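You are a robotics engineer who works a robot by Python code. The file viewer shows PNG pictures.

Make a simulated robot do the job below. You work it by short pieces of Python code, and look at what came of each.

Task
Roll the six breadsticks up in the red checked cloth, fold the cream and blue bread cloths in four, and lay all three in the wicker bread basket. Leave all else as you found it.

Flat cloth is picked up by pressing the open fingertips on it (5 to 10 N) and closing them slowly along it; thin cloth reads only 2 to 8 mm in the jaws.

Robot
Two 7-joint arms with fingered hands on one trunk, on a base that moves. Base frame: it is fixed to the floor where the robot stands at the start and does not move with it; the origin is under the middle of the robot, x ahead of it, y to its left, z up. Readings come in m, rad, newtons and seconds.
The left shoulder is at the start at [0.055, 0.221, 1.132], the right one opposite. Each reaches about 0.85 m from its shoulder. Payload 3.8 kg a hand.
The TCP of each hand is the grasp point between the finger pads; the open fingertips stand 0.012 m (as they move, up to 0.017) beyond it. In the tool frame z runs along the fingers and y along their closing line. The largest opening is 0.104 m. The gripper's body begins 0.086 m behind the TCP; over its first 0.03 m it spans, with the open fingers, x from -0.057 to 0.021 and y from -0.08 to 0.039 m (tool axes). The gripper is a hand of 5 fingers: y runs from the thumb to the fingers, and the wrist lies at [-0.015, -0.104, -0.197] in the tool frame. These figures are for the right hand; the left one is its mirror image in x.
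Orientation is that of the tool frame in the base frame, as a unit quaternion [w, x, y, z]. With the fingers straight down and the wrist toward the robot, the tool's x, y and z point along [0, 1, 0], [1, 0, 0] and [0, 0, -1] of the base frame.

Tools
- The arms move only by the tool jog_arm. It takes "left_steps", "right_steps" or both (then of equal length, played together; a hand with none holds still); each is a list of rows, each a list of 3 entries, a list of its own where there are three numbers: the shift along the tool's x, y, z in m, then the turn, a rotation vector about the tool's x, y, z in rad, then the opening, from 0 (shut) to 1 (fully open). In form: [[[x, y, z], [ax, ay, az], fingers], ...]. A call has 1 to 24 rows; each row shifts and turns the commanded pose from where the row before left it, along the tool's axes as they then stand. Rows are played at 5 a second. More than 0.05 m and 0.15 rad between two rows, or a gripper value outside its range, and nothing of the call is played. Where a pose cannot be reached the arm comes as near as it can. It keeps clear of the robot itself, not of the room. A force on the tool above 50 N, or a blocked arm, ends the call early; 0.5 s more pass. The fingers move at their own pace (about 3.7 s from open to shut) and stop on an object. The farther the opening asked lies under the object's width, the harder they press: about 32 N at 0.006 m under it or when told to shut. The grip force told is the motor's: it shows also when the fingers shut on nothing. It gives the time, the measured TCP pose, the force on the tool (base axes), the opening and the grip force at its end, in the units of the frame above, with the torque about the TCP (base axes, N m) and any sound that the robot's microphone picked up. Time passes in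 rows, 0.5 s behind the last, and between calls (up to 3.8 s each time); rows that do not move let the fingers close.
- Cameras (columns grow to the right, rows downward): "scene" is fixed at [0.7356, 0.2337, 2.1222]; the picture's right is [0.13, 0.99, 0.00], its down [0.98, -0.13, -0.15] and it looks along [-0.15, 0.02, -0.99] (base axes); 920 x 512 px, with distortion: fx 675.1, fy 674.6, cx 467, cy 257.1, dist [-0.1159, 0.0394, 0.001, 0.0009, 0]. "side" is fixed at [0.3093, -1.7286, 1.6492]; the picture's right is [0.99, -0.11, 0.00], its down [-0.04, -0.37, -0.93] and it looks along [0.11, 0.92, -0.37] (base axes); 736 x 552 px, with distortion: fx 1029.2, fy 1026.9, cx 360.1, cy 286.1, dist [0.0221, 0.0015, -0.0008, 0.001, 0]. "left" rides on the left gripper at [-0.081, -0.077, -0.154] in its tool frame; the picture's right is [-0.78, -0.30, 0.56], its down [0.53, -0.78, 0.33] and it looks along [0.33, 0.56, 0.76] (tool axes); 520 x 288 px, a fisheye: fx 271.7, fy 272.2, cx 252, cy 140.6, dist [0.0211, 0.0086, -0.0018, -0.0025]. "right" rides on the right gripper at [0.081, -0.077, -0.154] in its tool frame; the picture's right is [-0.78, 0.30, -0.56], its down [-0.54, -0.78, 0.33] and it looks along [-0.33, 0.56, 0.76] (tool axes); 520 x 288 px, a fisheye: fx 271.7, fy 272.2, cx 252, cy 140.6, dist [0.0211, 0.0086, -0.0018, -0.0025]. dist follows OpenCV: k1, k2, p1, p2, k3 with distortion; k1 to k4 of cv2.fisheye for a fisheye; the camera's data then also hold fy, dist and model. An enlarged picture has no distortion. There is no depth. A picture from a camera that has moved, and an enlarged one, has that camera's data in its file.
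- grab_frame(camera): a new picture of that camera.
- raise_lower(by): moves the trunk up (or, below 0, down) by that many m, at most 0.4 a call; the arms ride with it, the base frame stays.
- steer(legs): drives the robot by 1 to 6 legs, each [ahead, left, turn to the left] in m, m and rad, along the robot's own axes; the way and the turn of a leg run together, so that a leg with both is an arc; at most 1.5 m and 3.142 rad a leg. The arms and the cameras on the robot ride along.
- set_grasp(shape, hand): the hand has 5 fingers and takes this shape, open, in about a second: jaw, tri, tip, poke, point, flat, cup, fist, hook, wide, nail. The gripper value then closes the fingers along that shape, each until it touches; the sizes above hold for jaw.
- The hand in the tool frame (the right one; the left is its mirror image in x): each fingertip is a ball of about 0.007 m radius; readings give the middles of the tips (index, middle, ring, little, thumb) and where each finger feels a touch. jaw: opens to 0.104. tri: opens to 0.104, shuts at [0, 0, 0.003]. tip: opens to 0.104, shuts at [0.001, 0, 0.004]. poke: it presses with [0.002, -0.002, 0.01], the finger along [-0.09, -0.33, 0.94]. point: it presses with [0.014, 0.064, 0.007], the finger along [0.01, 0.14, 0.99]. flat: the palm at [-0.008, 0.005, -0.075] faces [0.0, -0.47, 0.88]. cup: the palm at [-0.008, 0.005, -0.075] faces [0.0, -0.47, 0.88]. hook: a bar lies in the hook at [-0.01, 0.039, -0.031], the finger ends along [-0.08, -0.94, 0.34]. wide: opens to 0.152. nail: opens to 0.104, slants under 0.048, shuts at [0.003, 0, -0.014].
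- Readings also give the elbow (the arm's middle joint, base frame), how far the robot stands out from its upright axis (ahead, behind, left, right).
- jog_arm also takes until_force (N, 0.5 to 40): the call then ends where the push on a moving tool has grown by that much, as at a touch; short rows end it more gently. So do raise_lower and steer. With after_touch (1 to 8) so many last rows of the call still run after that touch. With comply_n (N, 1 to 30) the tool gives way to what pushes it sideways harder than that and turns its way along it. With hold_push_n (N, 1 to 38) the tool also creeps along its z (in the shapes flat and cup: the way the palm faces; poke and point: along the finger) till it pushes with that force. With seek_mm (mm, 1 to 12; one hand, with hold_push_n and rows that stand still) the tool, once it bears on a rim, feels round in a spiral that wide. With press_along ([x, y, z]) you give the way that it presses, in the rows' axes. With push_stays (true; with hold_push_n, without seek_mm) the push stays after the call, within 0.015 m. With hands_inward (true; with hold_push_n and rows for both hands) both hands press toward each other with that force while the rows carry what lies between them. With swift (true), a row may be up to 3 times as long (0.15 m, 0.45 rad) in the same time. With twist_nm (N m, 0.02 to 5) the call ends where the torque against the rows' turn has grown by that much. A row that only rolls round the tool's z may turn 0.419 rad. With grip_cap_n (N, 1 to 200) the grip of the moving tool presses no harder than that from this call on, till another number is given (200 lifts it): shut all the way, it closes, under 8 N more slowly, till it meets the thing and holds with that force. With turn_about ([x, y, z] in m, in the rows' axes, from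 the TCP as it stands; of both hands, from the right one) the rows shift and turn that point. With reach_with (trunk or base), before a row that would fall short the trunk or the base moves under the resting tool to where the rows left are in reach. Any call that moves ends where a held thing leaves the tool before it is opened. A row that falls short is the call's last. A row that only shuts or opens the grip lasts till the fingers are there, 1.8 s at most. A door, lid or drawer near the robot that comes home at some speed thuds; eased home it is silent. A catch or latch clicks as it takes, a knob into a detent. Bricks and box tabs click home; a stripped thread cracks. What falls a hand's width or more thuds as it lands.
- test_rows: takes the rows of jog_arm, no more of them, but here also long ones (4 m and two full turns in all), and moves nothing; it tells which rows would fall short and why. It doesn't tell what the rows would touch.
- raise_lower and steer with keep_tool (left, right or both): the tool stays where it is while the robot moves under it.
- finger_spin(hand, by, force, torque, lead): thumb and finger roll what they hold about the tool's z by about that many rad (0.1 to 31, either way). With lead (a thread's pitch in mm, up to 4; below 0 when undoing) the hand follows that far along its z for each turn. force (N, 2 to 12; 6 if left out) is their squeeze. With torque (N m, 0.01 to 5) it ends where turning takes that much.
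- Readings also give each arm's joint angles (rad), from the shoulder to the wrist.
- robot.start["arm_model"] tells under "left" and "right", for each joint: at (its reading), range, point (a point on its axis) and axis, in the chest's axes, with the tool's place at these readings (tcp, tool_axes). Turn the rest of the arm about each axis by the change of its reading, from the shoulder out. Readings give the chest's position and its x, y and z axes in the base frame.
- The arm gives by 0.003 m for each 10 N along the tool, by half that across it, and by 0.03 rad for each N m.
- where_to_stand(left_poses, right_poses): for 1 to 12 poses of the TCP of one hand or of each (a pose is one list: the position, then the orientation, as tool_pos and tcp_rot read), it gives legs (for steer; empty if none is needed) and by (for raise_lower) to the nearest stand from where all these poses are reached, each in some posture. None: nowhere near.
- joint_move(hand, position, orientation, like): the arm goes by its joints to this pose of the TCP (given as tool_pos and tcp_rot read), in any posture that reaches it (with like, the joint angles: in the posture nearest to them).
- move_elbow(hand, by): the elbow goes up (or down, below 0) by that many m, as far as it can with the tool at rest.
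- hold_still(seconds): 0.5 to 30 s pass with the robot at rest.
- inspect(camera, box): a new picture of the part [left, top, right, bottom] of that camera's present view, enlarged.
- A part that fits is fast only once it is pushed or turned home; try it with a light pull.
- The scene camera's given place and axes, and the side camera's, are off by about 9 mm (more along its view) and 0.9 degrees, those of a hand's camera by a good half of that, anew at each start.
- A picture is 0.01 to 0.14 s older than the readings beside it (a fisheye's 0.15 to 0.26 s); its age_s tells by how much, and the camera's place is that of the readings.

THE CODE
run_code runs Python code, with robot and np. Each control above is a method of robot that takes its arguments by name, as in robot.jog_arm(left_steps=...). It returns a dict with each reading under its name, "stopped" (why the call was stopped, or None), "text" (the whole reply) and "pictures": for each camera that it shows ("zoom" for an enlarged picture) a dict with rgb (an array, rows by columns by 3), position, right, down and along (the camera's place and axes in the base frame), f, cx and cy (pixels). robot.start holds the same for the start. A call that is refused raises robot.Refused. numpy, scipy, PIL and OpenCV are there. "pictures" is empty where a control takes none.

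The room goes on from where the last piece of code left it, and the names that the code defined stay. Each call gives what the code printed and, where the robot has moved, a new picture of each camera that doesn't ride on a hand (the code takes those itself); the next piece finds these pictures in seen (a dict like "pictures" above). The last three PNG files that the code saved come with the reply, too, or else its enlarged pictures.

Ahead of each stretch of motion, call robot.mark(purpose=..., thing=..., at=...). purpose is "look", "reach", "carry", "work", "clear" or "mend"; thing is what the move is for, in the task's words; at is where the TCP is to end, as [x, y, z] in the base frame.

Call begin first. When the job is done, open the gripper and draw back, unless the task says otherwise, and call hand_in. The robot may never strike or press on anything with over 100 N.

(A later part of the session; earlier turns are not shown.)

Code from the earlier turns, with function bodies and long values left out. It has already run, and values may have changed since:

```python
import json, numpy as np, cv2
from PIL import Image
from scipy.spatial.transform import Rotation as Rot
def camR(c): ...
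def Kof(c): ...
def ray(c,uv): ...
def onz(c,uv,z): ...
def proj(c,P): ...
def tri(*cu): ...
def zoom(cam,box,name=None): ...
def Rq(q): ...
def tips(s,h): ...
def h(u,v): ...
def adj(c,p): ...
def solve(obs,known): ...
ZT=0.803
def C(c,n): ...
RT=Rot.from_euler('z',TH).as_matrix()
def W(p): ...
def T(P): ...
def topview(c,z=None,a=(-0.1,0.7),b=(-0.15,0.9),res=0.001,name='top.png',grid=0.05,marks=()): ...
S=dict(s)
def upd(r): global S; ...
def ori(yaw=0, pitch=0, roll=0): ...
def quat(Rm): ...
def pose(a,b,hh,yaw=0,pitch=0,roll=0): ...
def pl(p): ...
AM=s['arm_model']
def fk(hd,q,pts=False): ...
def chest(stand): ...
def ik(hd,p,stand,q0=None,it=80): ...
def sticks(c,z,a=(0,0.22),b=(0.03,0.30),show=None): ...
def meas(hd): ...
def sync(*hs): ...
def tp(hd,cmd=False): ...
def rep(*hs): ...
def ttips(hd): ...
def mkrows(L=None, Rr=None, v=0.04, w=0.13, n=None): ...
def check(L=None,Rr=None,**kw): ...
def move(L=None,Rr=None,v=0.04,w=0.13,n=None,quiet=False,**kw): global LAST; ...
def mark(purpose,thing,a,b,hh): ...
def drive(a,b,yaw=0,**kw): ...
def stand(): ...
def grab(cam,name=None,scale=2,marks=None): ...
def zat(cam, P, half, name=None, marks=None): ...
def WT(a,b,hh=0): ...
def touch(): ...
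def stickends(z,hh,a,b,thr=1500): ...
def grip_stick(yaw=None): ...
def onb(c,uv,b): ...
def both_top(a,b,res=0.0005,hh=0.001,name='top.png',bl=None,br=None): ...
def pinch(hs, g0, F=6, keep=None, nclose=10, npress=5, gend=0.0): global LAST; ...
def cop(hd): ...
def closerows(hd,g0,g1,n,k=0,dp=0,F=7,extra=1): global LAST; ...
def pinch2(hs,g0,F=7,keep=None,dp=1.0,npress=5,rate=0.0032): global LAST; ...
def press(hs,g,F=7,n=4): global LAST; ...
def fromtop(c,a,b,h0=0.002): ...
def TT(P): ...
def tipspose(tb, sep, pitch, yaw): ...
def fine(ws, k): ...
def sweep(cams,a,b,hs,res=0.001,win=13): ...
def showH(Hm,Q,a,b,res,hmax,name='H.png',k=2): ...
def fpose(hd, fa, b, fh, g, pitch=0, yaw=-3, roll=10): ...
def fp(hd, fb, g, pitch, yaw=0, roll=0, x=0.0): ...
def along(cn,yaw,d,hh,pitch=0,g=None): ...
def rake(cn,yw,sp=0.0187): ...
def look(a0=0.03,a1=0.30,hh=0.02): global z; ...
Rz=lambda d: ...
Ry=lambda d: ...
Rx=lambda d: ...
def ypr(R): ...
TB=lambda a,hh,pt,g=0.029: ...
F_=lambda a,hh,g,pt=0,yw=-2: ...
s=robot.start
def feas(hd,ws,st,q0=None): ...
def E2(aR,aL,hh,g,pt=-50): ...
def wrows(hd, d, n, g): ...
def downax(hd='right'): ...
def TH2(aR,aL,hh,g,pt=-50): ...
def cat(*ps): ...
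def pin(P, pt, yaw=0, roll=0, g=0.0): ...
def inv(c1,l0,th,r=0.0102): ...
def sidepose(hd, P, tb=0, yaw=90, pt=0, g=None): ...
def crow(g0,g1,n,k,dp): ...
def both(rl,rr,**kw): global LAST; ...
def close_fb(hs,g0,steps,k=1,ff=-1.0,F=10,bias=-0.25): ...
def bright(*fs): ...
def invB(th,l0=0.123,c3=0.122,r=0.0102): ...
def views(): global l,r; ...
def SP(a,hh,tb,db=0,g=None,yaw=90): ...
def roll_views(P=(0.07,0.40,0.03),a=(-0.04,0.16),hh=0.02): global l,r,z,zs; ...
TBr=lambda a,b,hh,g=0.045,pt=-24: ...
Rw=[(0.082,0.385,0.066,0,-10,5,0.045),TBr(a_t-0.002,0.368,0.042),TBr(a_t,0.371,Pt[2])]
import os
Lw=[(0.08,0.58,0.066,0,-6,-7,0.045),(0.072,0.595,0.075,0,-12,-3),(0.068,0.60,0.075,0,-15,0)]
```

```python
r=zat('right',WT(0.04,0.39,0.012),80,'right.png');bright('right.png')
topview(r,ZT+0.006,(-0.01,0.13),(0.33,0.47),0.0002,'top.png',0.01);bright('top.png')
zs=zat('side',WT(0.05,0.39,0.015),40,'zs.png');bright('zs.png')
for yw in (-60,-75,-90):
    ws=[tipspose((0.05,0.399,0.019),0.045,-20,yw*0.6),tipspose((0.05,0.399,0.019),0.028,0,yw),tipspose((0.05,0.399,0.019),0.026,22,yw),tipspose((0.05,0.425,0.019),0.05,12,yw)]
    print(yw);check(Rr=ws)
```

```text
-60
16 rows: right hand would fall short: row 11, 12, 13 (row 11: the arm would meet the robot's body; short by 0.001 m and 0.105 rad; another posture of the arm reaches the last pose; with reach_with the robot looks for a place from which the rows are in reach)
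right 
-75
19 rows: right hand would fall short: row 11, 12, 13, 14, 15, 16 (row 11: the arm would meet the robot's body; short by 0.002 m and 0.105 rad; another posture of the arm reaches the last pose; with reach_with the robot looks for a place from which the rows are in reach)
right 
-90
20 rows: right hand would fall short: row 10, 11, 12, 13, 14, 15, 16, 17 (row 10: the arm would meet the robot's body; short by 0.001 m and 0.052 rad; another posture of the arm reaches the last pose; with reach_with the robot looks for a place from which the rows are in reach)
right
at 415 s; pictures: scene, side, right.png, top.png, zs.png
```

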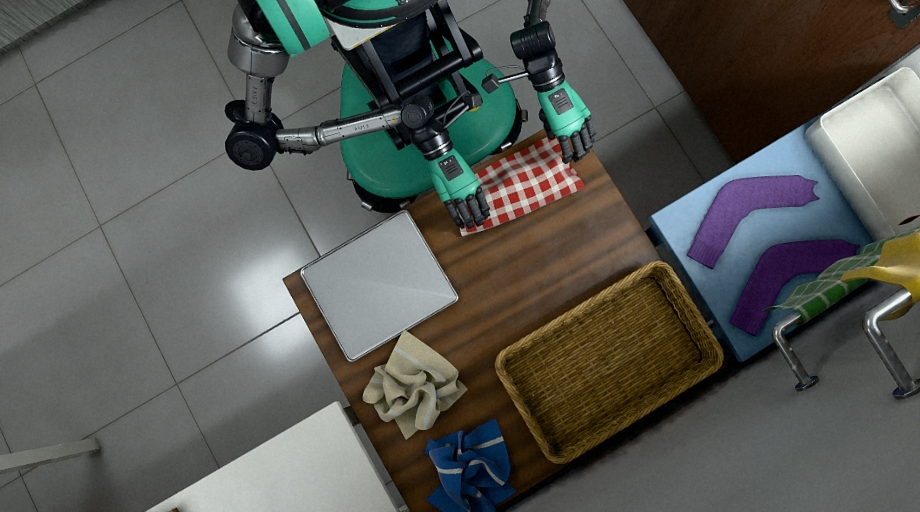

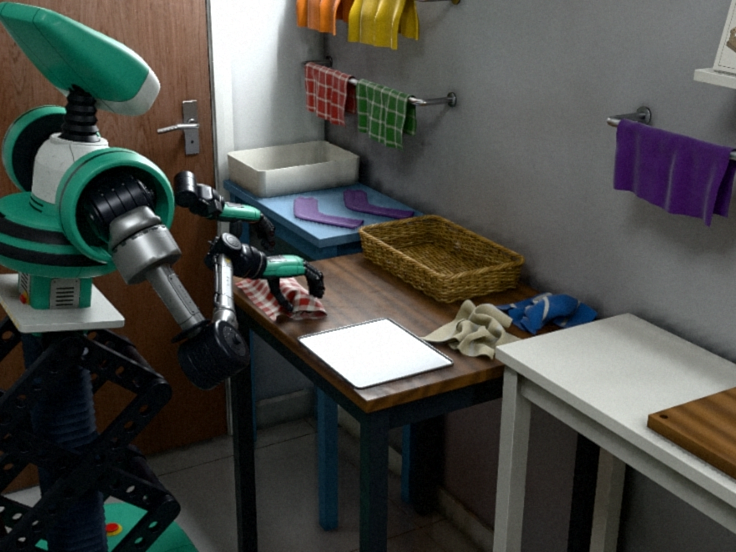

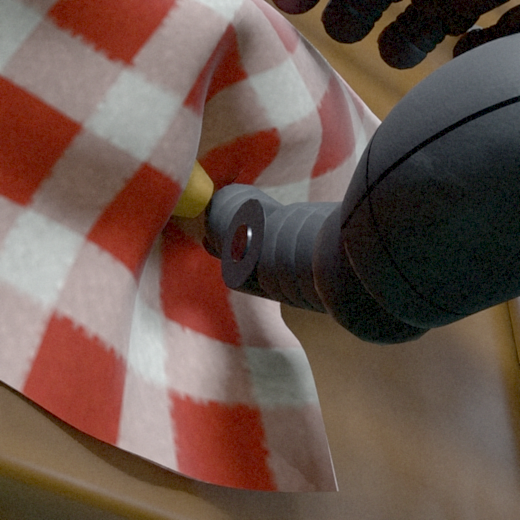

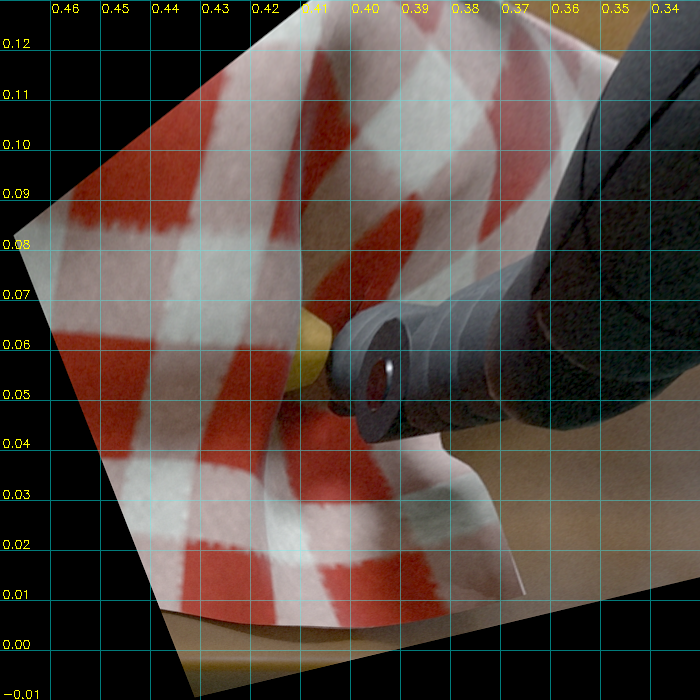

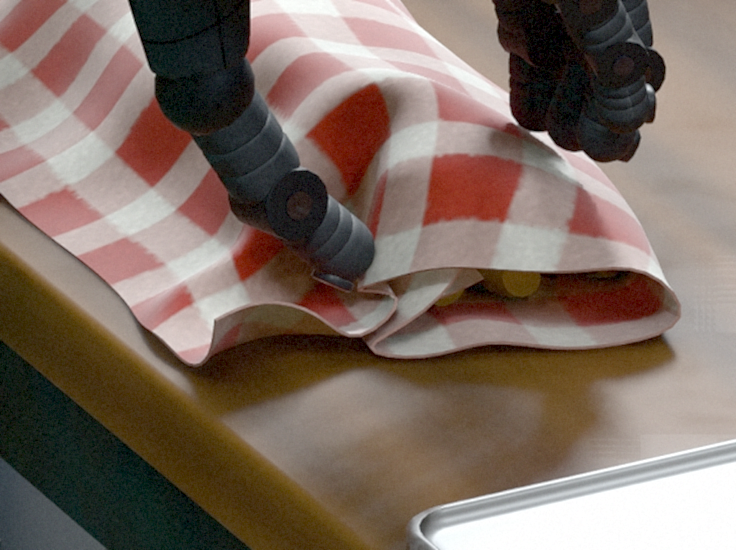

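```python
print([k for k in S if 'joint' in k or 'elbow' in k])
qR=np.array(S['right_joints']) if 'right_joints' in S else None
print(qR)
print([ (j['range']) for j in s['arm_model']['right']['joints']] if 'joints' in s['arm_model']['right'] else s['arm_model']['right'].keys())
```

```text
['left_joint angles', 'left_elbow', 'right_joint angles', 'right_elbow', "right joints allow a turn about the tool's z of", "left joints allow a turn about the tool's z of"]
None
dict_keys(['at', 'range', 'point', 'axis', 'slides', 'tcp', 'tool_axes'])
at 415 s; pictures: none, as the robot has not moved
```

```python
qR=np.array(S['right_joint angles']);qL=np.array(S['left_joint angles'])
print(np.array(AM['right']['range']))
for yw in (-60,-75,-90):
  ws=[tipspose((0.05,0.399,0.019),0.045,-20,yw*0.6),tipspose((0.05,0.399,0.019),0.028,0,yw),tipspose((0.05,0.399,0.019),0.026,22,yw),tipspose((0.05,0.425,0.019),0.05,12,yw)]
  for st in [(-0.3925,0.4755,0,0),(-0.495,0.4755,0,0),(-0.495,0.55,0,0),(-0.45,0.6,0,0)]:
    o,q,el=feas('right',ws,st,qR);print(yw,st,o,q.round(2),el.round(2))
print(robot.where_to_stand(right_poses=[list(pose(*w[:6])[0])+list(np.roll(Rot.from_matrix(pose(*w[:6])[1]).as_quat(),1)) for w in ws])['text'])
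```

```text
[[-1.1519  2.9671]
 [-0.4014  2.5656]
 [-2.5656  2.5656]
 [ 0.0349  2.5133]
 [-2.8623  2.8623]
 [-2.0071  2.0071]
 [-3.002   3.002 ]]
-60 (-0.3925, 0.4755, 0, 0) [(np.float64(0.0), np.float64(0.31)), (np.float64(0.0), np.float64(0.05)), (np.float64(0.017), np.float64(0.0)), (np.float64(0.0038), np.float64(0.0))] [ 0.36 -0.34 -0.37  1.88 -0.75 -2.01  1.08] [-0.25  0.36  0.87]
-60 (-0.495, 0.4755, 0, 0) [(np.float64(0.0), np.float64(0.36)), (np.float64(0.0), np.float64(0.08)), (np.float64(0.0), np.float64(0.2)), (np.float64(0.0), np.float64(0.38))] [ 1.62  0.37 -1.71  1.44  1.13 -1.62  2.16] [-0.16  0.18  1.1 ]
-60 (-0.495, 0.55, 0, 0) [(np.float64(0.0), np.float64(0.46)), (np.float64(0.0), np.float64(0.15)), (np.float64(0.0038), np.float64(0.0)), (np.float64(0.0), np.float64(0.05))] [ 0.69 -0.07 -0.27  1.56 -0.38 -1.96  1.15] [-0.27  0.36  0.9 ]
-60 (-0.45, 0.6, 0, 0) [(np.float64(0.0), np.float64(0.42)), (np.float64(0.0), np.float64(0.17)), (np.float64(0.0028), np.float64(0.0)), (np.float64(0.0), np.float64(0.07))] [ 0.51 -0.16 -0.09  1.82 -0.56 -1.94  0.91] [-0.27  0.43  0.87]
-75 (-0.3925, 0.4755, 0, 0) [(np.float64(0.0), np.float64(0.23)), (np.float64(0.0066), np.float64(0.0)), (np.float64(0.0325), np.float64(0.0)), (np.float64(0.0223), np.float64(0.0))] [ 0.36 -0.4  -0.32  1.83 -0.9  -2.01  1.25] [-0.26  0.38  0.88]
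-75 (-0.495, 0.4755, 0, 0) [(np.float64(0.0), np.float64(0.28)), (np.float64(0.0008), np.float64(0.0)), (np.float64(0.0254), np.float64(0.0)), (np.float64(0.0), np.float64(0.31))] [ 1.63  0.33 -1.72  1.39  1.22 -1.69  2.39] [-0.15  0.19  1.1 ]
-75 (-0.495, 0.55, 0, 0) [(np.float64(0.0), np.float64(0.37)), (np.float64(0.0), np.float64(0.07)), (np.float64(0.0081), np.float64(0.0)), (np.float64(0.0), np.float64(0.01))] [ 0.69 -0.21 -0.16  1.52 -0.6  -1.99  1.28] [-0.27  0.4   0.9 ]
-75 (-0.45, 0.6, 0, 0) [(np.float64(0.0), np.float64(0.42)), (np.float64(0.0), np.float64(0.1)), (np.float64(0.0056), np.float64(0.0)), (np.float64(0.0), np.float64(0.02))] [ 0.53 -0.24 -0.04  1.78 -0.71 -1.99  1.08] [-0.26  0.45  0.88]
-90 (-0.3925, 0.4755, 0, 0) [(np.float64(0.0), np.float64(0.16)), (np.float64(0.0558), np.float64(0.0)), (np.float64(0.0576), np.float64(0.0)), (np.float64(0.0597), np.float64(0.0))] [ 0.37 -0.4  -0.28  1.79 -0.98 -2.01  1.45] [-0.25  0.38  0.88]
-90 (-0.495, 0.4755, 0, 0) [(np.float64(0.0), np.float64(0.2)), (np.float64(0.02), np.float64(0.0)), (np.float64(0.0331), np.float64(0.0)), (np.float64(0.021), np.float64(0.0))] [ 0.76 -0.39 -0.17  1.33 -0.71 -2.01  1.63] [-0.26  0.37  0.93]
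-90 (-0.495, 0.55, 0, 0) [(np.float64(0.0), np.float64(0.3)), (np.float64(0.0011), np.float64(0.0)), (np.float64(0.0121), np.float64(0.0)), (np.float64(0.0063), np.float64(0.0))] [ 0.71 -0.33 -0.04  1.47 -0.78 -2.01  1.43] [-0.27  0.43  0.91]
-90 (-0.45, 0.6, 0, 0) [(np.float64(0.0), np.float64(0.34)), (np.float64(0.0), np.float64(0.02)), (np.float64(0.0082), np.float64(0.0)), (np.float64(0.003), np.float64(0.0))] [ 0.55 -0.35  0.03  1.74 -0.87 -2.01  1.24] [-0.26  0.48  0.89]
legs: []
by: 0.0
at 415 s; pictures: scene, side
```

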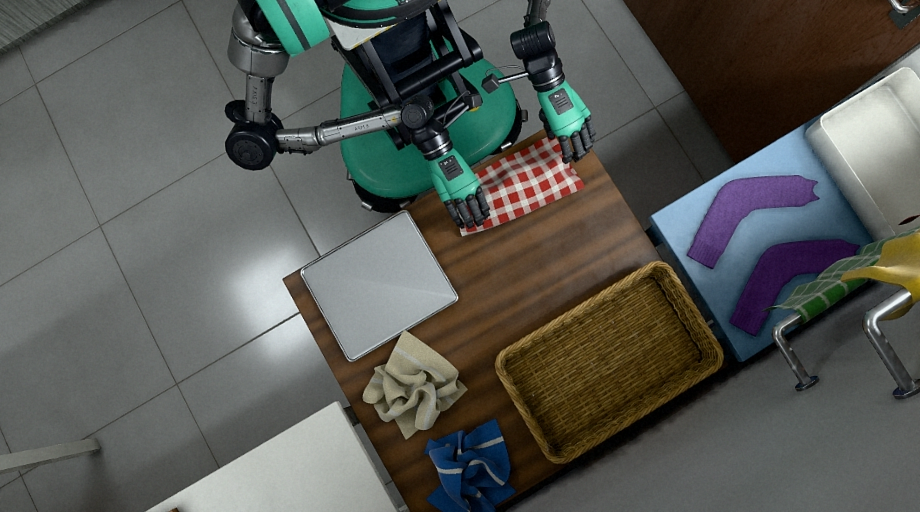

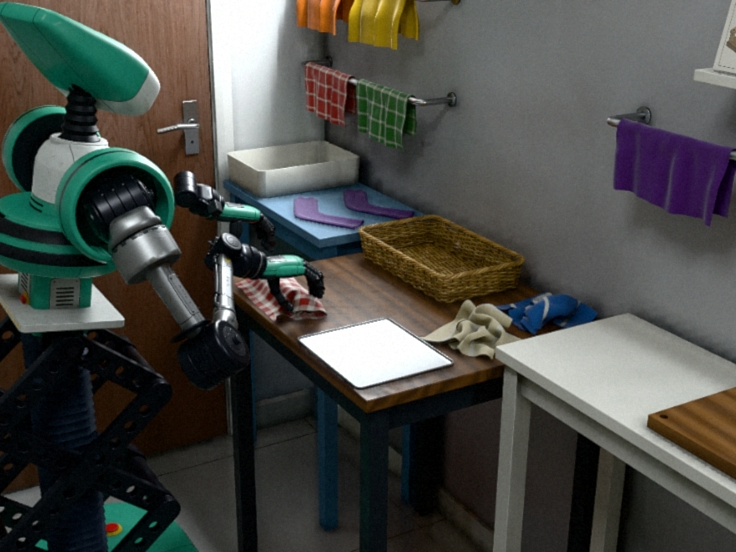

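```python
def tball(tb,g,yaw,pt,roll):
    Rm=RT.T@ori(yaw,pt,roll);p=np.array(tb)-Rm@np.array([0,-g/2-0.007,0.003]);return (p[0],p[1],p[2],yaw,pt,roll,g)
def fball(hd,fb,g,yaw,pt,roll,i=0):
    x=[0.006,-0.011,-0.0275][i]*(1 if hd=='right' else -1);zz=[0.004,0.004,0.0][i]
    Rm=RT.T@ori(yaw,pt,roll);p=np.array(fb)-Rm@np.array([x,g/2+0.007,zz]);return (p[0],p[1],p[2],yaw,pt,roll,g)
def tipsof(hd,w):
    Rm=RT.T@ori(*w[3:6]);g=w[6];sg=1 if hd=='right' else -1
    L_=np.array([[0.006*sg,g/2+0.007,0.004],[-0.011*sg,g/2+0.007,0.004],[-0.0275*sg,g/2+0.008,0],[-0.042*sg,g/2+0.009,-0.014],[0,-g/2-0.008,0.003]])
    return np.array(w[:3])+L_@Rm.T
for yw in (-65,-80):
  for rl in (10,18):
    ws=[tball((0.05,0.399,0.019),0.03,yw*0.6,-20,0),tball((0.05,0.399,0.019),0.014,yw,0,rl),tball((0.05,0.399,0.019),0.010,yw,20,rl),tball((0.05,0.425,0.019),0.035,yw,10,rl)]
    for st in [(-0.3925,0.4755,0,0),(-0.495,0.4755,0,0),(-0.495,0.4755,0,0.08)]:
        o,q,el=feas('right',ws,st,qR);print(yw,rl,st,np.array(o)[:,1],np.array(o)[:,0].max(),q.round(2),el.round(2))
    print(tipsof('right',ws[2]).round(3).tolist())
    check(Rr=ws)
```

```text
-65 10 (-0.3925, 0.4755, 0, 0) [0.28 0.12 0.   0.06] 0.0014 [ 0.28 -0.24 -0.45  2.   -0.7  -1.95  1.29] [-0.28  0.34  0.86]
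-65 10 (-0.495, 0.4755, 0, 0) [0.33 0.14 0.11 0.29] 0.0 [ 1.41  0.45 -1.48  1.6   0.82 -1.72  2.3 ] [-0.18  0.16  1.05]
-65 10 (-0.495, 0.4755, 0, 0.08) [0.4  0.28 0.29 0.24] 0.0 [ 0.73  0.15 -0.75  1.48 -0.02 -1.76  1.81] [-0.26  0.23  0.98]
[[0.066, 0.382, 0.011], [0.051, 0.375, 0.008], [0.037, 0.366, 0.009], [0.024, 0.354, 0.019], [0.05, 0.4, 0.019]]
17 rows: every row is in reach
right 
-65 18 (-0.3925, 0.4755, 0, 0) [0.28 0.21 0.1  0.16] 0.0 [ 0.2  -0.16 -0.49  2.1  -0.63 -1.84  1.4 ] [-0.3   0.32  0.85]
-65 18 (-0.495, 0.4755, 0, 0) [0.33 0.23 0.2  0.16] 0.0 [ 0.64  0.08 -0.58  1.72 -0.19 -1.85  1.68] [-0.28  0.25  0.88]
-65 18 (-0.495, 0.4755, 0, 0.08) [0.4  0.37 0.4  0.37] 0.0 [ 0.53  0.06 -0.57  1.6  -0.26 -1.64  1.72] [-0.31  0.26  0.95]
[[0.067, 0.382, 0.012], [0.052, 0.376, 0.007], [0.038, 0.366, 0.005], [0.025, 0.354, 0.013], [0.05, 0.4, 0.019]]
18 rows: every row is in reach
right 
-80 10 (-0.3925, 0.4755, 0, 0) [0.21 0.03 0.   0.  ] 0.0046 [ 0.27 -0.33 -0.44  1.94 -0.85 -2.01  1.47] [-0.28  0.36  0.86]
-80 10 (-0.495, 0.4755, 0, 0) [0.25 0.05 0.01 0.03] 0.0 [ 0.65 -0.22 -0.39  1.54 -0.54 -1.98  1.64] [-0.28  0.33  0.9 ]
-80 10 (-0.495, 0.4755, 0, 0.08) [0.32 0.17 0.19 0.17] 0.0 [ 0.61 -0.1  -0.5   1.41 -0.38 -1.83  1.83] [-0.29  0.3   0.96]
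[[0.061, 0.378, 0.011], [0.045, 0.376, 0.008], [0.029, 0.37, 0.009], [0.013, 0.362, 0.019], [0.05, 0.4, 0.019]]
19 rows: right hand would fall short: row 11, 12, 13, 15, 16, 18, 19 (row 11: the arm would meet the robot's body; short by 0.001 m and 0.07 rad; another posture of the arm reaches the last pose; with reach_with the robot looks for a place from which the rows are in reach)
right 
-80 18 (-0.3925, 0.4755, 0, 0) [0.21 0.11 0.08 0.1 ] 0.0 [ 0.19 -0.26 -0.49  2.04 -0.82 -1.91  1.58] [-0.3   0.34  0.85]
-80 18 (-0.495, 0.4755, 0, 0) [0.25 0.13 0.11 0.12] 0.0 [ 0.56 -0.17 -0.43  1.66 -0.55 -1.89  1.71] [-0.3   0.32  0.88]
-80 18 (-0.495, 0.4755, 0, 0.08) [0.32 0.25 0.31 0.28] 0.0 [ 0.51 -0.08 -0.5   1.53 -0.46 -1.73  1.87] [-0.32  0.29  0.95]
[[0.062, 0.379, 0.012], [0.046, 0.376, 0.007], [0.03, 0.371, 0.005], [0.014, 0.362, 0.013], [0.05, 0.4, 0.019]]
19 rows: every row is in reach
right
at 415 s; pictures: scene, side
```

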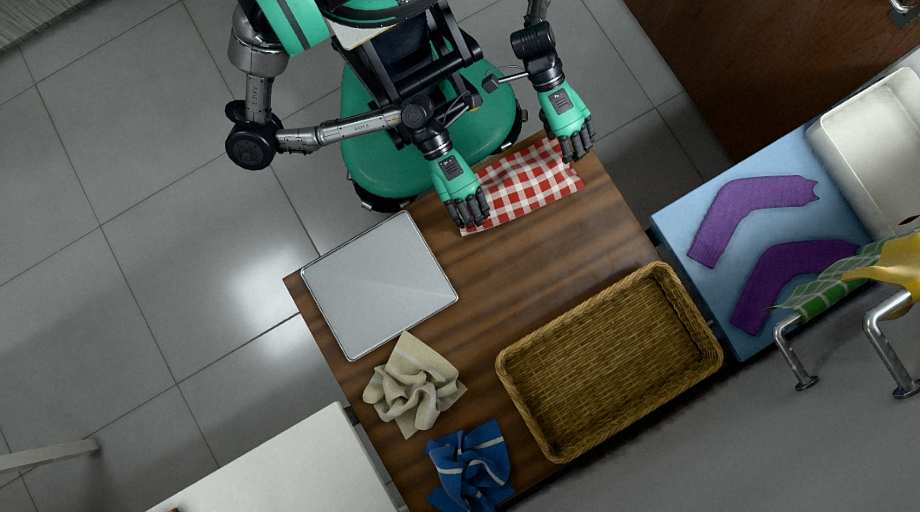

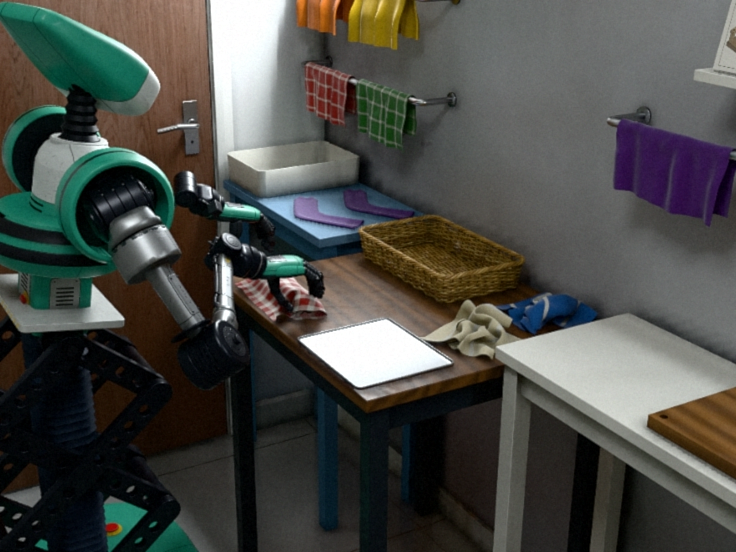

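```python
for uv in [(449,297),(518,283),(615,272)]:
    print([ (hh,T(onz(zs,uv,ZT+hh))[:2].round(3).tolist()) for hh in (0.011,0.014,0.02,0.027)])
for uv in [(200,366),(217,320),(275,305),(355,335),(395,300),(365,340),(360,285),(450,270)]:
    print(uv,[ (hh,T(onz(zs,uv,ZT+hh))[:2].round(3).tolist()) for hh in (0.002,0.008,0.015,0.022)])
print(proj(zs,WT(*ttips('right')[4])))
for u1,u2 in [((217,320),(337,491)),((275,305),(305,360)),((355,335),(282,310))]:
    X,res=tri((zs,u1),(r,u2));print(T(X).round(3),res)
```

```text
[(0.011, [0.066, 0.382]), (0.014, [0.063, 0.376]), (0.02, [0.056, 0.363]), (0.027, [0.049, 0.348])]
[(0.011, [0.083, 0.382]), (0.014, [0.08, 0.375]), (0.02, [0.074, 0.363]), (0.027, [0.066, 0.348])]
[(0.011, [0.105, 0.376]), (0.014, [0.102, 0.37]), (0.02, [0.095, 0.357]), (0.027, [0.088, 0.343])]
(200, 366) [(0.002, [0.009, 0.394]), (0.008, [0.003, 0.381]), (0.015, [-0.004, 0.366]), (0.022, [-0.011, 0.352])]
(217, 320) [(0.002, [0.024, 0.416]), (0.008, [0.018, 0.403]), (0.015, [0.011, 0.388]), (0.022, [0.004, 0.373])]
(275, 305) [(0.002, [0.039, 0.417]), (0.008, [0.033, 0.404]), (0.015, [0.026, 0.389]), (0.022, [0.019, 0.374])]
(355, 335) [(0.002, [0.047, 0.392]), (0.008, [0.041, 0.379]), (0.015, [0.034, 0.365]), (0.022, [0.027, 0.35])]
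(395, 300) [(0.002, [0.064, 0.406]), (0.008, [0.058, 0.393]), (0.015, [0.05, 0.378]), (0.022, [0.043, 0.363])]
(365, 340) [(0.002, [0.048, 0.388]), (0.008, [0.041, 0.376]), (0.015, [0.034, 0.361]), (0.022, [0.027, 0.346])]
(360, 285) [(0.002, [0.061, 0.418]), (0.008, [0.055, 0.405]), (0.015, [0.047, 0.39]), (0.022, [0.04, 0.375])]
(450, 270) [(0.002, [0.083, 0.415]), (0.008, [0.076, 0.402]), (0.015, [0.069, 0.388]), (0.022, [0.062, 0.373])]
[347.2232 254.3877]
[0.005 0.377 0.823] [0.0005, 0.0005]
[0.024 0.384 0.821] [0.0012, 0.0012]
[0.042 0.382 0.81 ] [0.0002, 0.0002]
at 415 s; pictures: none, as the robot has not moved
```

```python
def hmap(a=(0.0,0.16),b=(0.38,0.63),cams=None,name='hm.png',hs=np.arange(0,0.055,0.0015)):
    cams=cams or [zat('scene',WT((a[0]+a[1])/2,(b[0]+b[1])/2,0.02),100),C(grab('left'),'left'),C(grab('right'),'right')]
    Hm,Q=sweep(cams,a,b,hs)
    im=cv2.applyColorMap(np.clip(Hm/hs[-1]*255,0,255).astype('u1'),cv2.COLORMAP_JET)[...,::-1].copy();im[Q<0.35]//=4
    im=cv2.resize(im,None,fx=4,fy=4,interpolation=cv2.INTER_NEAREST);Image.fromarray(im).save(name)
    return Hm,Q
cl=zat('left',WT(0.07,0.53,0.02),130);cr=zat('right',WT(0.07,0.50,0.02),150);cs=zat('scene',WT(0.08,0.5,0.02),100)
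Hm,Q=hmap(cams=[cl,cr,cs])
aa=np.arange(0.16,0,-0.001);bb=np.arange(0.63,0.38,-0.001)
print('a   ',aa[5::5][::-1].round(3))
for b_ in (0.46,0.49,0.52,0.55,0.57,0.59):
    j=np.argmin(abs(bb-b_));print(b_,(np.median(Hm[:,j-4:j+5],1)[5::5][::-1]*1000).round().astype(int))
Image.fromarray(cl['rgb']).save('left.png');bright('left.png')
```

```text
a    [0.005 0.01  0.015 0.02  0.025 0.03  0.035 0.04  0.045 0.05  0.055 0.06  0.065 0.07  0.075 0.08  0.085 0.09  0.095 0.1   0.105 0.11  0.115 0.12  0.125 0.13
 0.135 0.14  0.145 0.15  0.155]
0.46 [ 2  2  3  5  5  5  9  9 45 22 32 32 33 42 40 39 38 36  9  6  5 26 24 24 51 14 14 14 14 24 22]
0.49 [ 3  3  5  5  5  5 10 10 26 26 33 34 34 40 40 39 39 38 34 15  5  5 20 22 22 48  6 42 14 15 24]
0.52 [ 5  5 21  8  8  8 12 12 27 27 27 33 33  0  0 38 36 36 38 34 30  2  2 18 16 21 48 14 14 14 26]
0.55 [ 2  2  2  2  5  5  5  9 10 24 24 24 30 30  0  0 36 34  6  5 34 33  2 38 18 18 50 48 34 14  0]
0.57 [ 3  3  5  5  5  5 48 48 10 10 21 21 21 27 27 28 34 34 34 34 33 30 27 27 27 24 46 44  8 33  0]
0.59 [ 3  5  6  6  6  6  6  8  8  9 18 18 45 27 27 30 27 24 24 40 15  0  0 16 22 22 50 48 34 34 38]
at 415 s; pictures: hm.png, left.png
```

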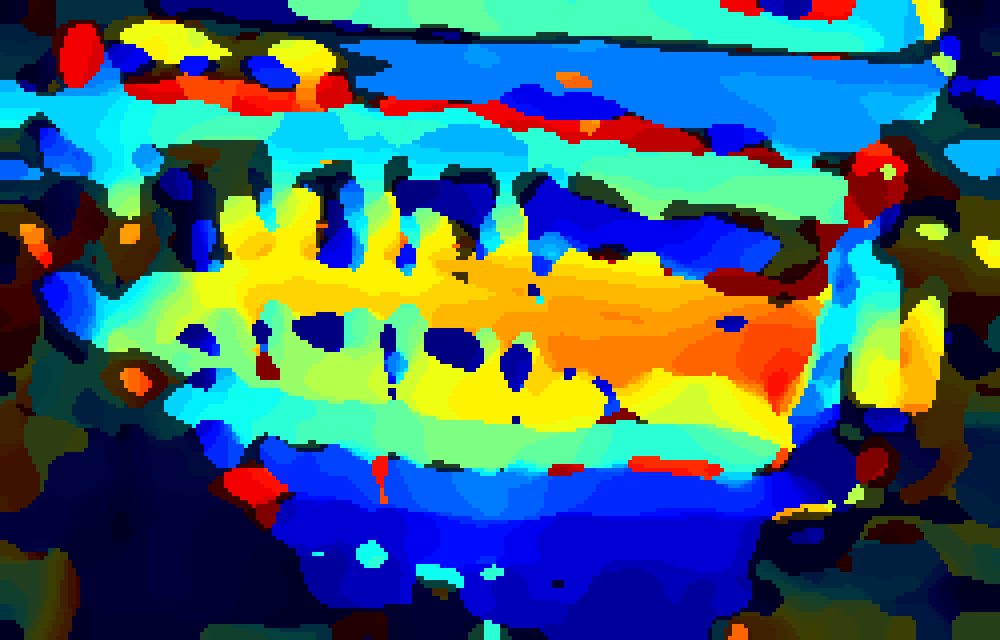

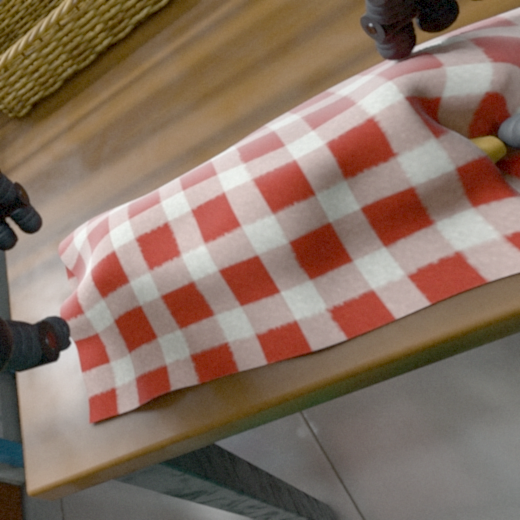

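```python
mark('mend','red checked cloth caught on a breadstick tip',0.07,0.389,0.028)
Lw=[fball('left',(0.072,0.572,0.056),0.04,0,0,-8,1),fball('left',(0.064,0.556,0.04),0.04,0,8,-10,1)]
Rw=[tball((0.046,0.392,0.019),0.045,0,-30,0),tball((0.040,0.390,0.012),0.045,0,-34,0)]
check(Lw,Rw,n=[4,2]);print(tipsof('left',Lw[-1]).round(3),tipsof('right',Rw[-1]).round(3))
```

```text
6 rows: every row is in reach
left 
[[0.064 0.539 0.043]
 [0.064 0.556 0.04 ]
 [0.066 0.573 0.041]
 [0.068 0.59  0.052]
 [0.01  0.547 0.05 ]] [[0.089 0.396 0.044]
 [0.089 0.379 0.044]
 [0.088 0.363 0.048]
 [0.081 0.348 0.06 ]
 [0.039 0.39  0.011]]
at 415 s; pictures: scene, side
```

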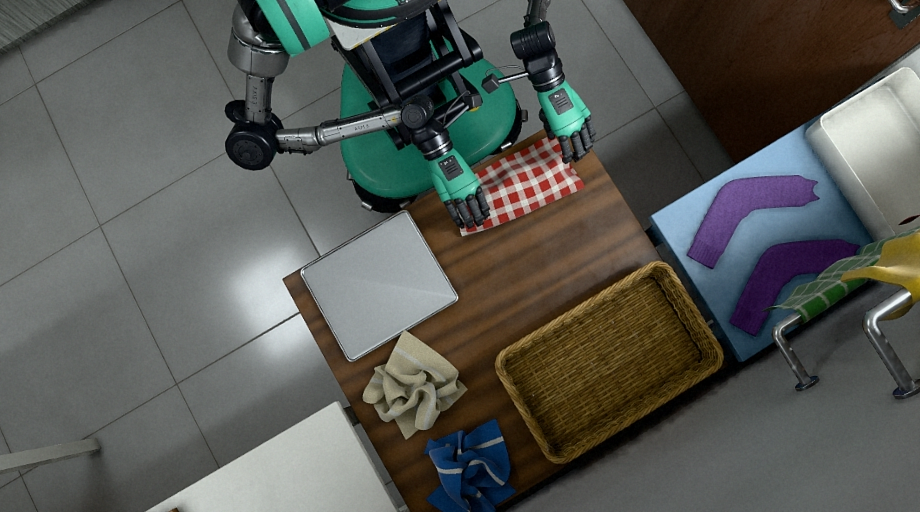

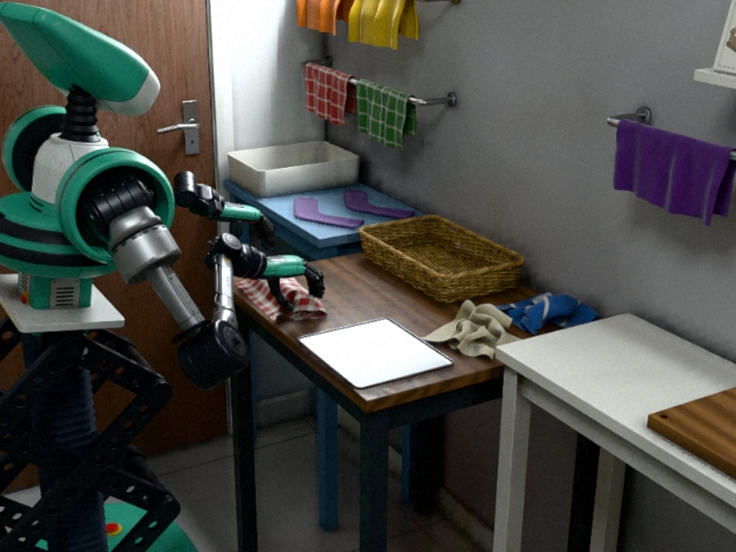

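```python
move(Lw,Rw,n=[4,2])
both(wrows('left',(0,0,0),3,0.04),None,hold_push_n=4,press_along=downax('left'),push_stays=True);print(ttips('left')[:3])
both(None,wrows('right',(0,0,0),2,0.045),hold_push_n=5,press_along=downax('right'));print(ttips('right')[4])
r=zat('right',WT(0.04,0.40,0.012),90,'right.png');bright('right.png')
zs=zat('side',WT(0.05,0.39,0.015),40,'zs.png');bright('zs.png')
```

```text
L [0.0377 0.5459 0.0505] [  0.2   7.9 -10.4] gap 0.0406 grip 0.1 F [-0.  -0.1  0.1] q [0.38, 0.25, -0.45, 2.24, 0.23, -1.79, 0.65]
R [0.0644 0.3901 0.0306] [  0.1 -34.4  -0.2] gap 0.0452 grip 0.1 F [ 0.  -0.2 -0.4] q [0.39, 0.74, -1.02, 2.31, -0.59, -1.27, 1.29]
L [0.0379 0.546  0.0455] [  0.2   7.8 -10.4] gap 0.0406 grip 0.1 F [-0.4  0.2 -0.1] q [0.37, 0.25, -0.45, 2.24, 0.23, -1.77, 0.65]
[]
[array([-0.0465,  0.1104, -0.0065])]
[[0.0642 0.5393 0.0389]
 [0.064  0.5558 0.0361]
 [0.0657 0.5729 0.0366]]
R [0.0639 0.3898 0.0265] [ -0.  -34.3  -0.2] gap 0.0447 grip 0.0 F [ 0.2 -0.1  1.1] q [0.38, 0.75, -1.02, 2.3, -0.6, -1.26, 1.3]
[]
[array([ 0.0358, -0.0119, -0.0082])]
[0.0407 0.3896 0.0072]
at 419 s; pictures: scene, side, right.png, zs.png
```

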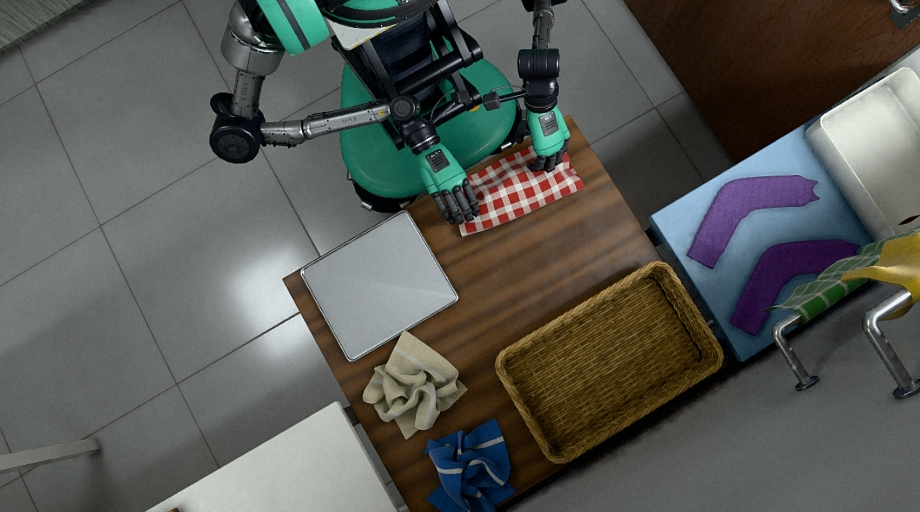

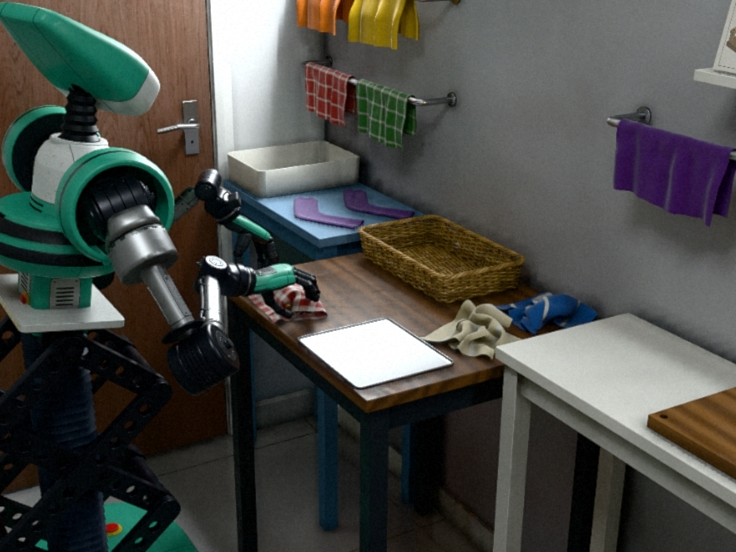

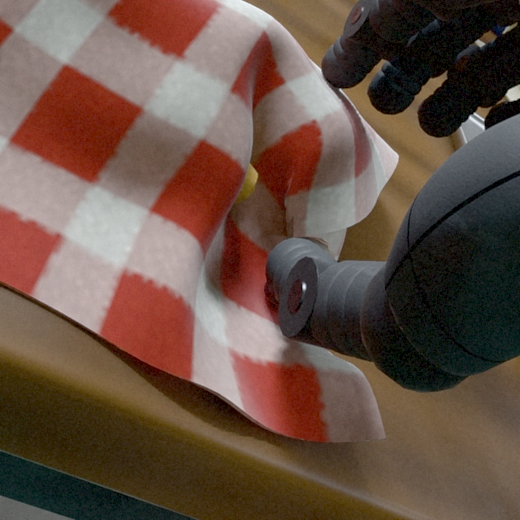

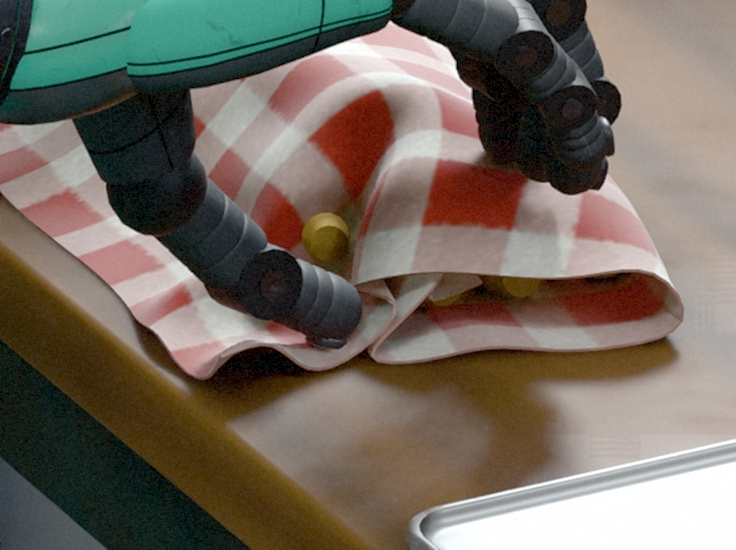

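```python
both(wrows('left',(0,0,0),7,0.04),None,hold_push_n=4,press_along=downax('left'),push_stays=True);print(ttips('left')[:3])
both(None,wrows('right',(0,0,0),2,0.045)+wrows('right',(0,-0.018,0),6,0.045),hold_push_n=5,press_along=downax('right'));print(ttips('right')[4]);rep('left')
r=zat('right',WT(0.04,0.40,0.012),90,'right.png');bright('right.png')
zs=zat('side',WT(0.05,0.39,0.015),40,'zs.png');bright('zs.png')
```

```text
L [0.037  0.5466 0.0325] [  0.3   7.9 -10.2] gap 0.04 grip 0.0 F [-0.3  0.4  3.5] q [0.35, 0.26, -0.46, 2.22, 0.22, -1.74, 0.65]
[]
[array([ 0.0258,  0.0106, -0.0061])]
[[0.0633 0.54   0.0258]
 [0.0625 0.5556 0.0234]
 [0.064  0.5735 0.0237]]
R [0.0631 0.3731 0.0267] [  0.  -34.3   0.1] gap 0.045 grip 0.1 F [0.2 1.3 6.4] q [0.36, 0.81, -0.99, 2.32, -0.58, -1.24, 1.33]
[]
[array([ 0.0143, -0.0146, -0.0099])]
[0.0399 0.373  0.0074]
L [0.0365 0.5465 0.0328] [  0.3   7.9 -10.2] gap 0.0406 grip 0.2 F [-0.9 -0.1  3.8] q [0.35, 0.26, -0.46, 2.22, 0.21, -1.74, 0.65]
at 423 s; pictures: scene, side, right.png, zs.png
```

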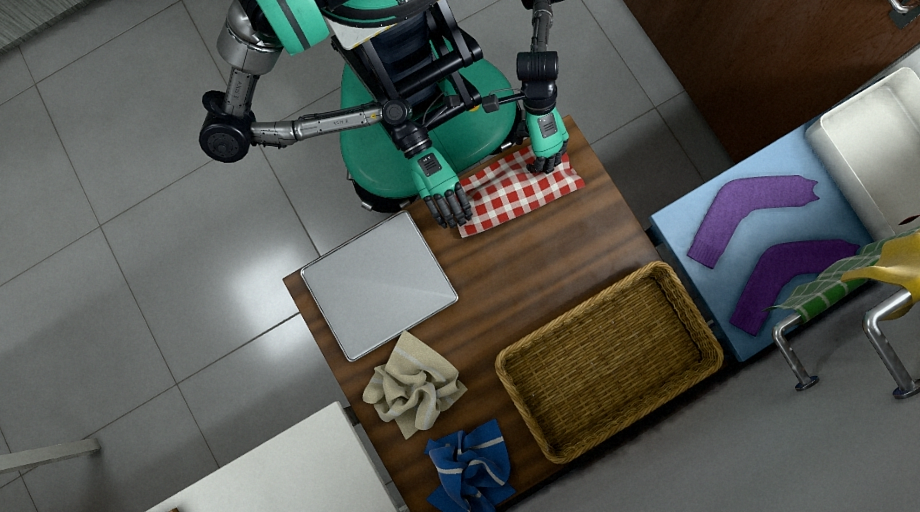

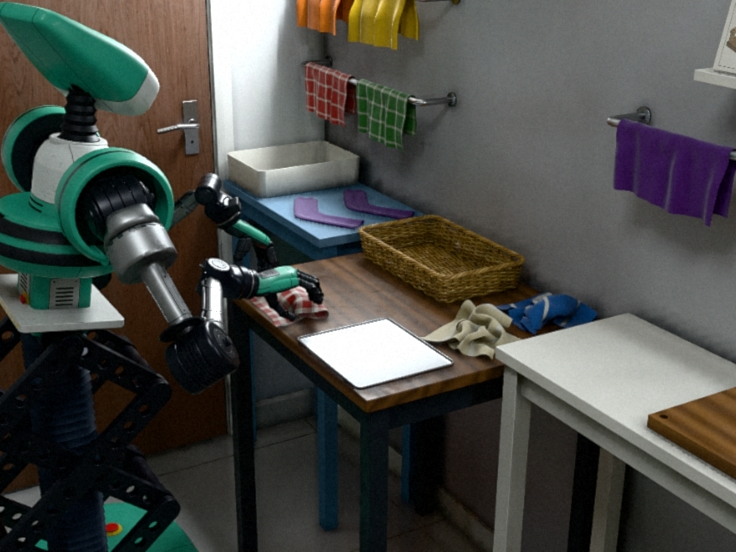

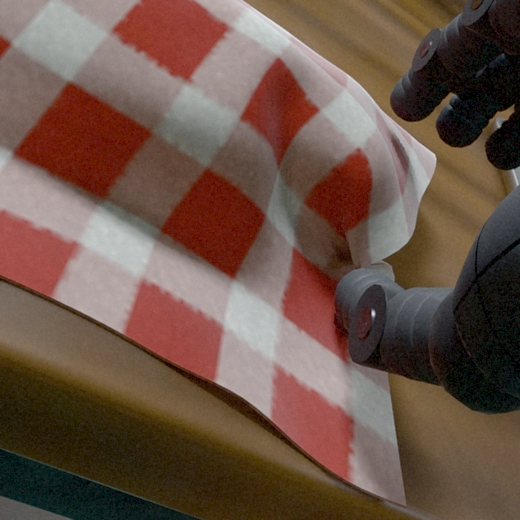

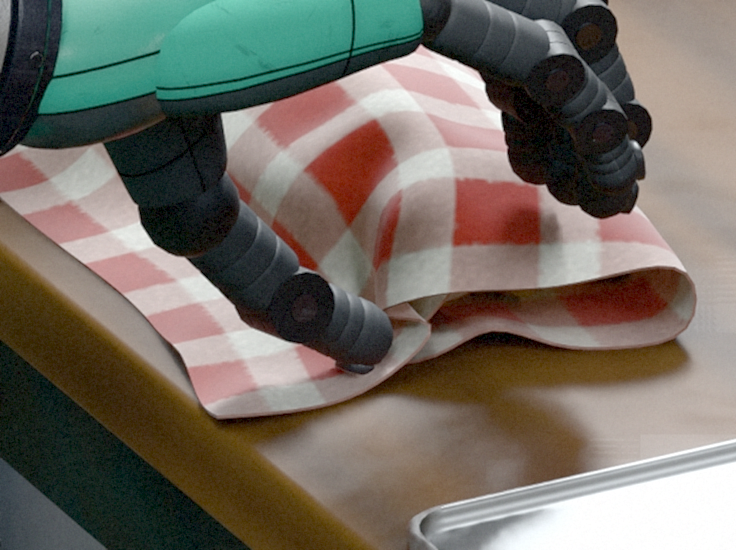

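```python
both(None,wrows('right',(0,-0.006,0),3,0.045),hold_push_n=5,press_along=downax('right'))
mark('reach','outer flap of the red checked cloth',0.005,0.40,0.04)
Lw=[fball('left',(0.058,0.56,0.05),0.04,0,8,-9,1),fball('left',(0.04,0.595,0.055),0.03,0,8,-6,1),fball('left',(0.034,0.603,0.05),0.03,0,8,-5,1)]
Rw=[tball((0.036,0.367,0.03),0.045,0,-26,0),fball('right',(0.055,0.372,0.062),0.03,0,-6,3,1),fball('right',(0.026,0.385,0.05),0.03,0,8,5,1)]
check(Lw,Rw,n=[3,3,3]);move(Lw,Rw,n=[3,3,3]);sync()
roll_views((0.06,0.40,0.02));Image.open('v.png').save('v2.png')
```

```text
R [0.0633 0.3673 0.0276] [ -0.1 -34.2   0.1] gap 0.045 grip 0.0 F [0.3 2.2 6.1] q [0.36, 0.83, -0.98, 2.33, -0.57, -1.23, 1.34]
[]
[array([ 0.0152, -0.0123, -0.0084])]
9 rows: every row is in reach
left 
L [0.0135 0.5925 0.0568] [ 0.   8.1 -4.8] gap 0.0312 grip 0.0 F [-0.1  0.3  0.1] q [0.33, 0.34, -0.39, 2.36, 0.25, -1.87, 0.61]
R [0.005  0.3937 0.0552] [-0.1  8.2  4.6] gap 0.0315 grip 0.1 F [ 0.  -0.2  0.2] q [0.6, 0.61, -0.72, 2.35, 0.46, -1.79, 1.01]
at 426 s; pictures: scene, side, zs.png, top.png, v2.png
```

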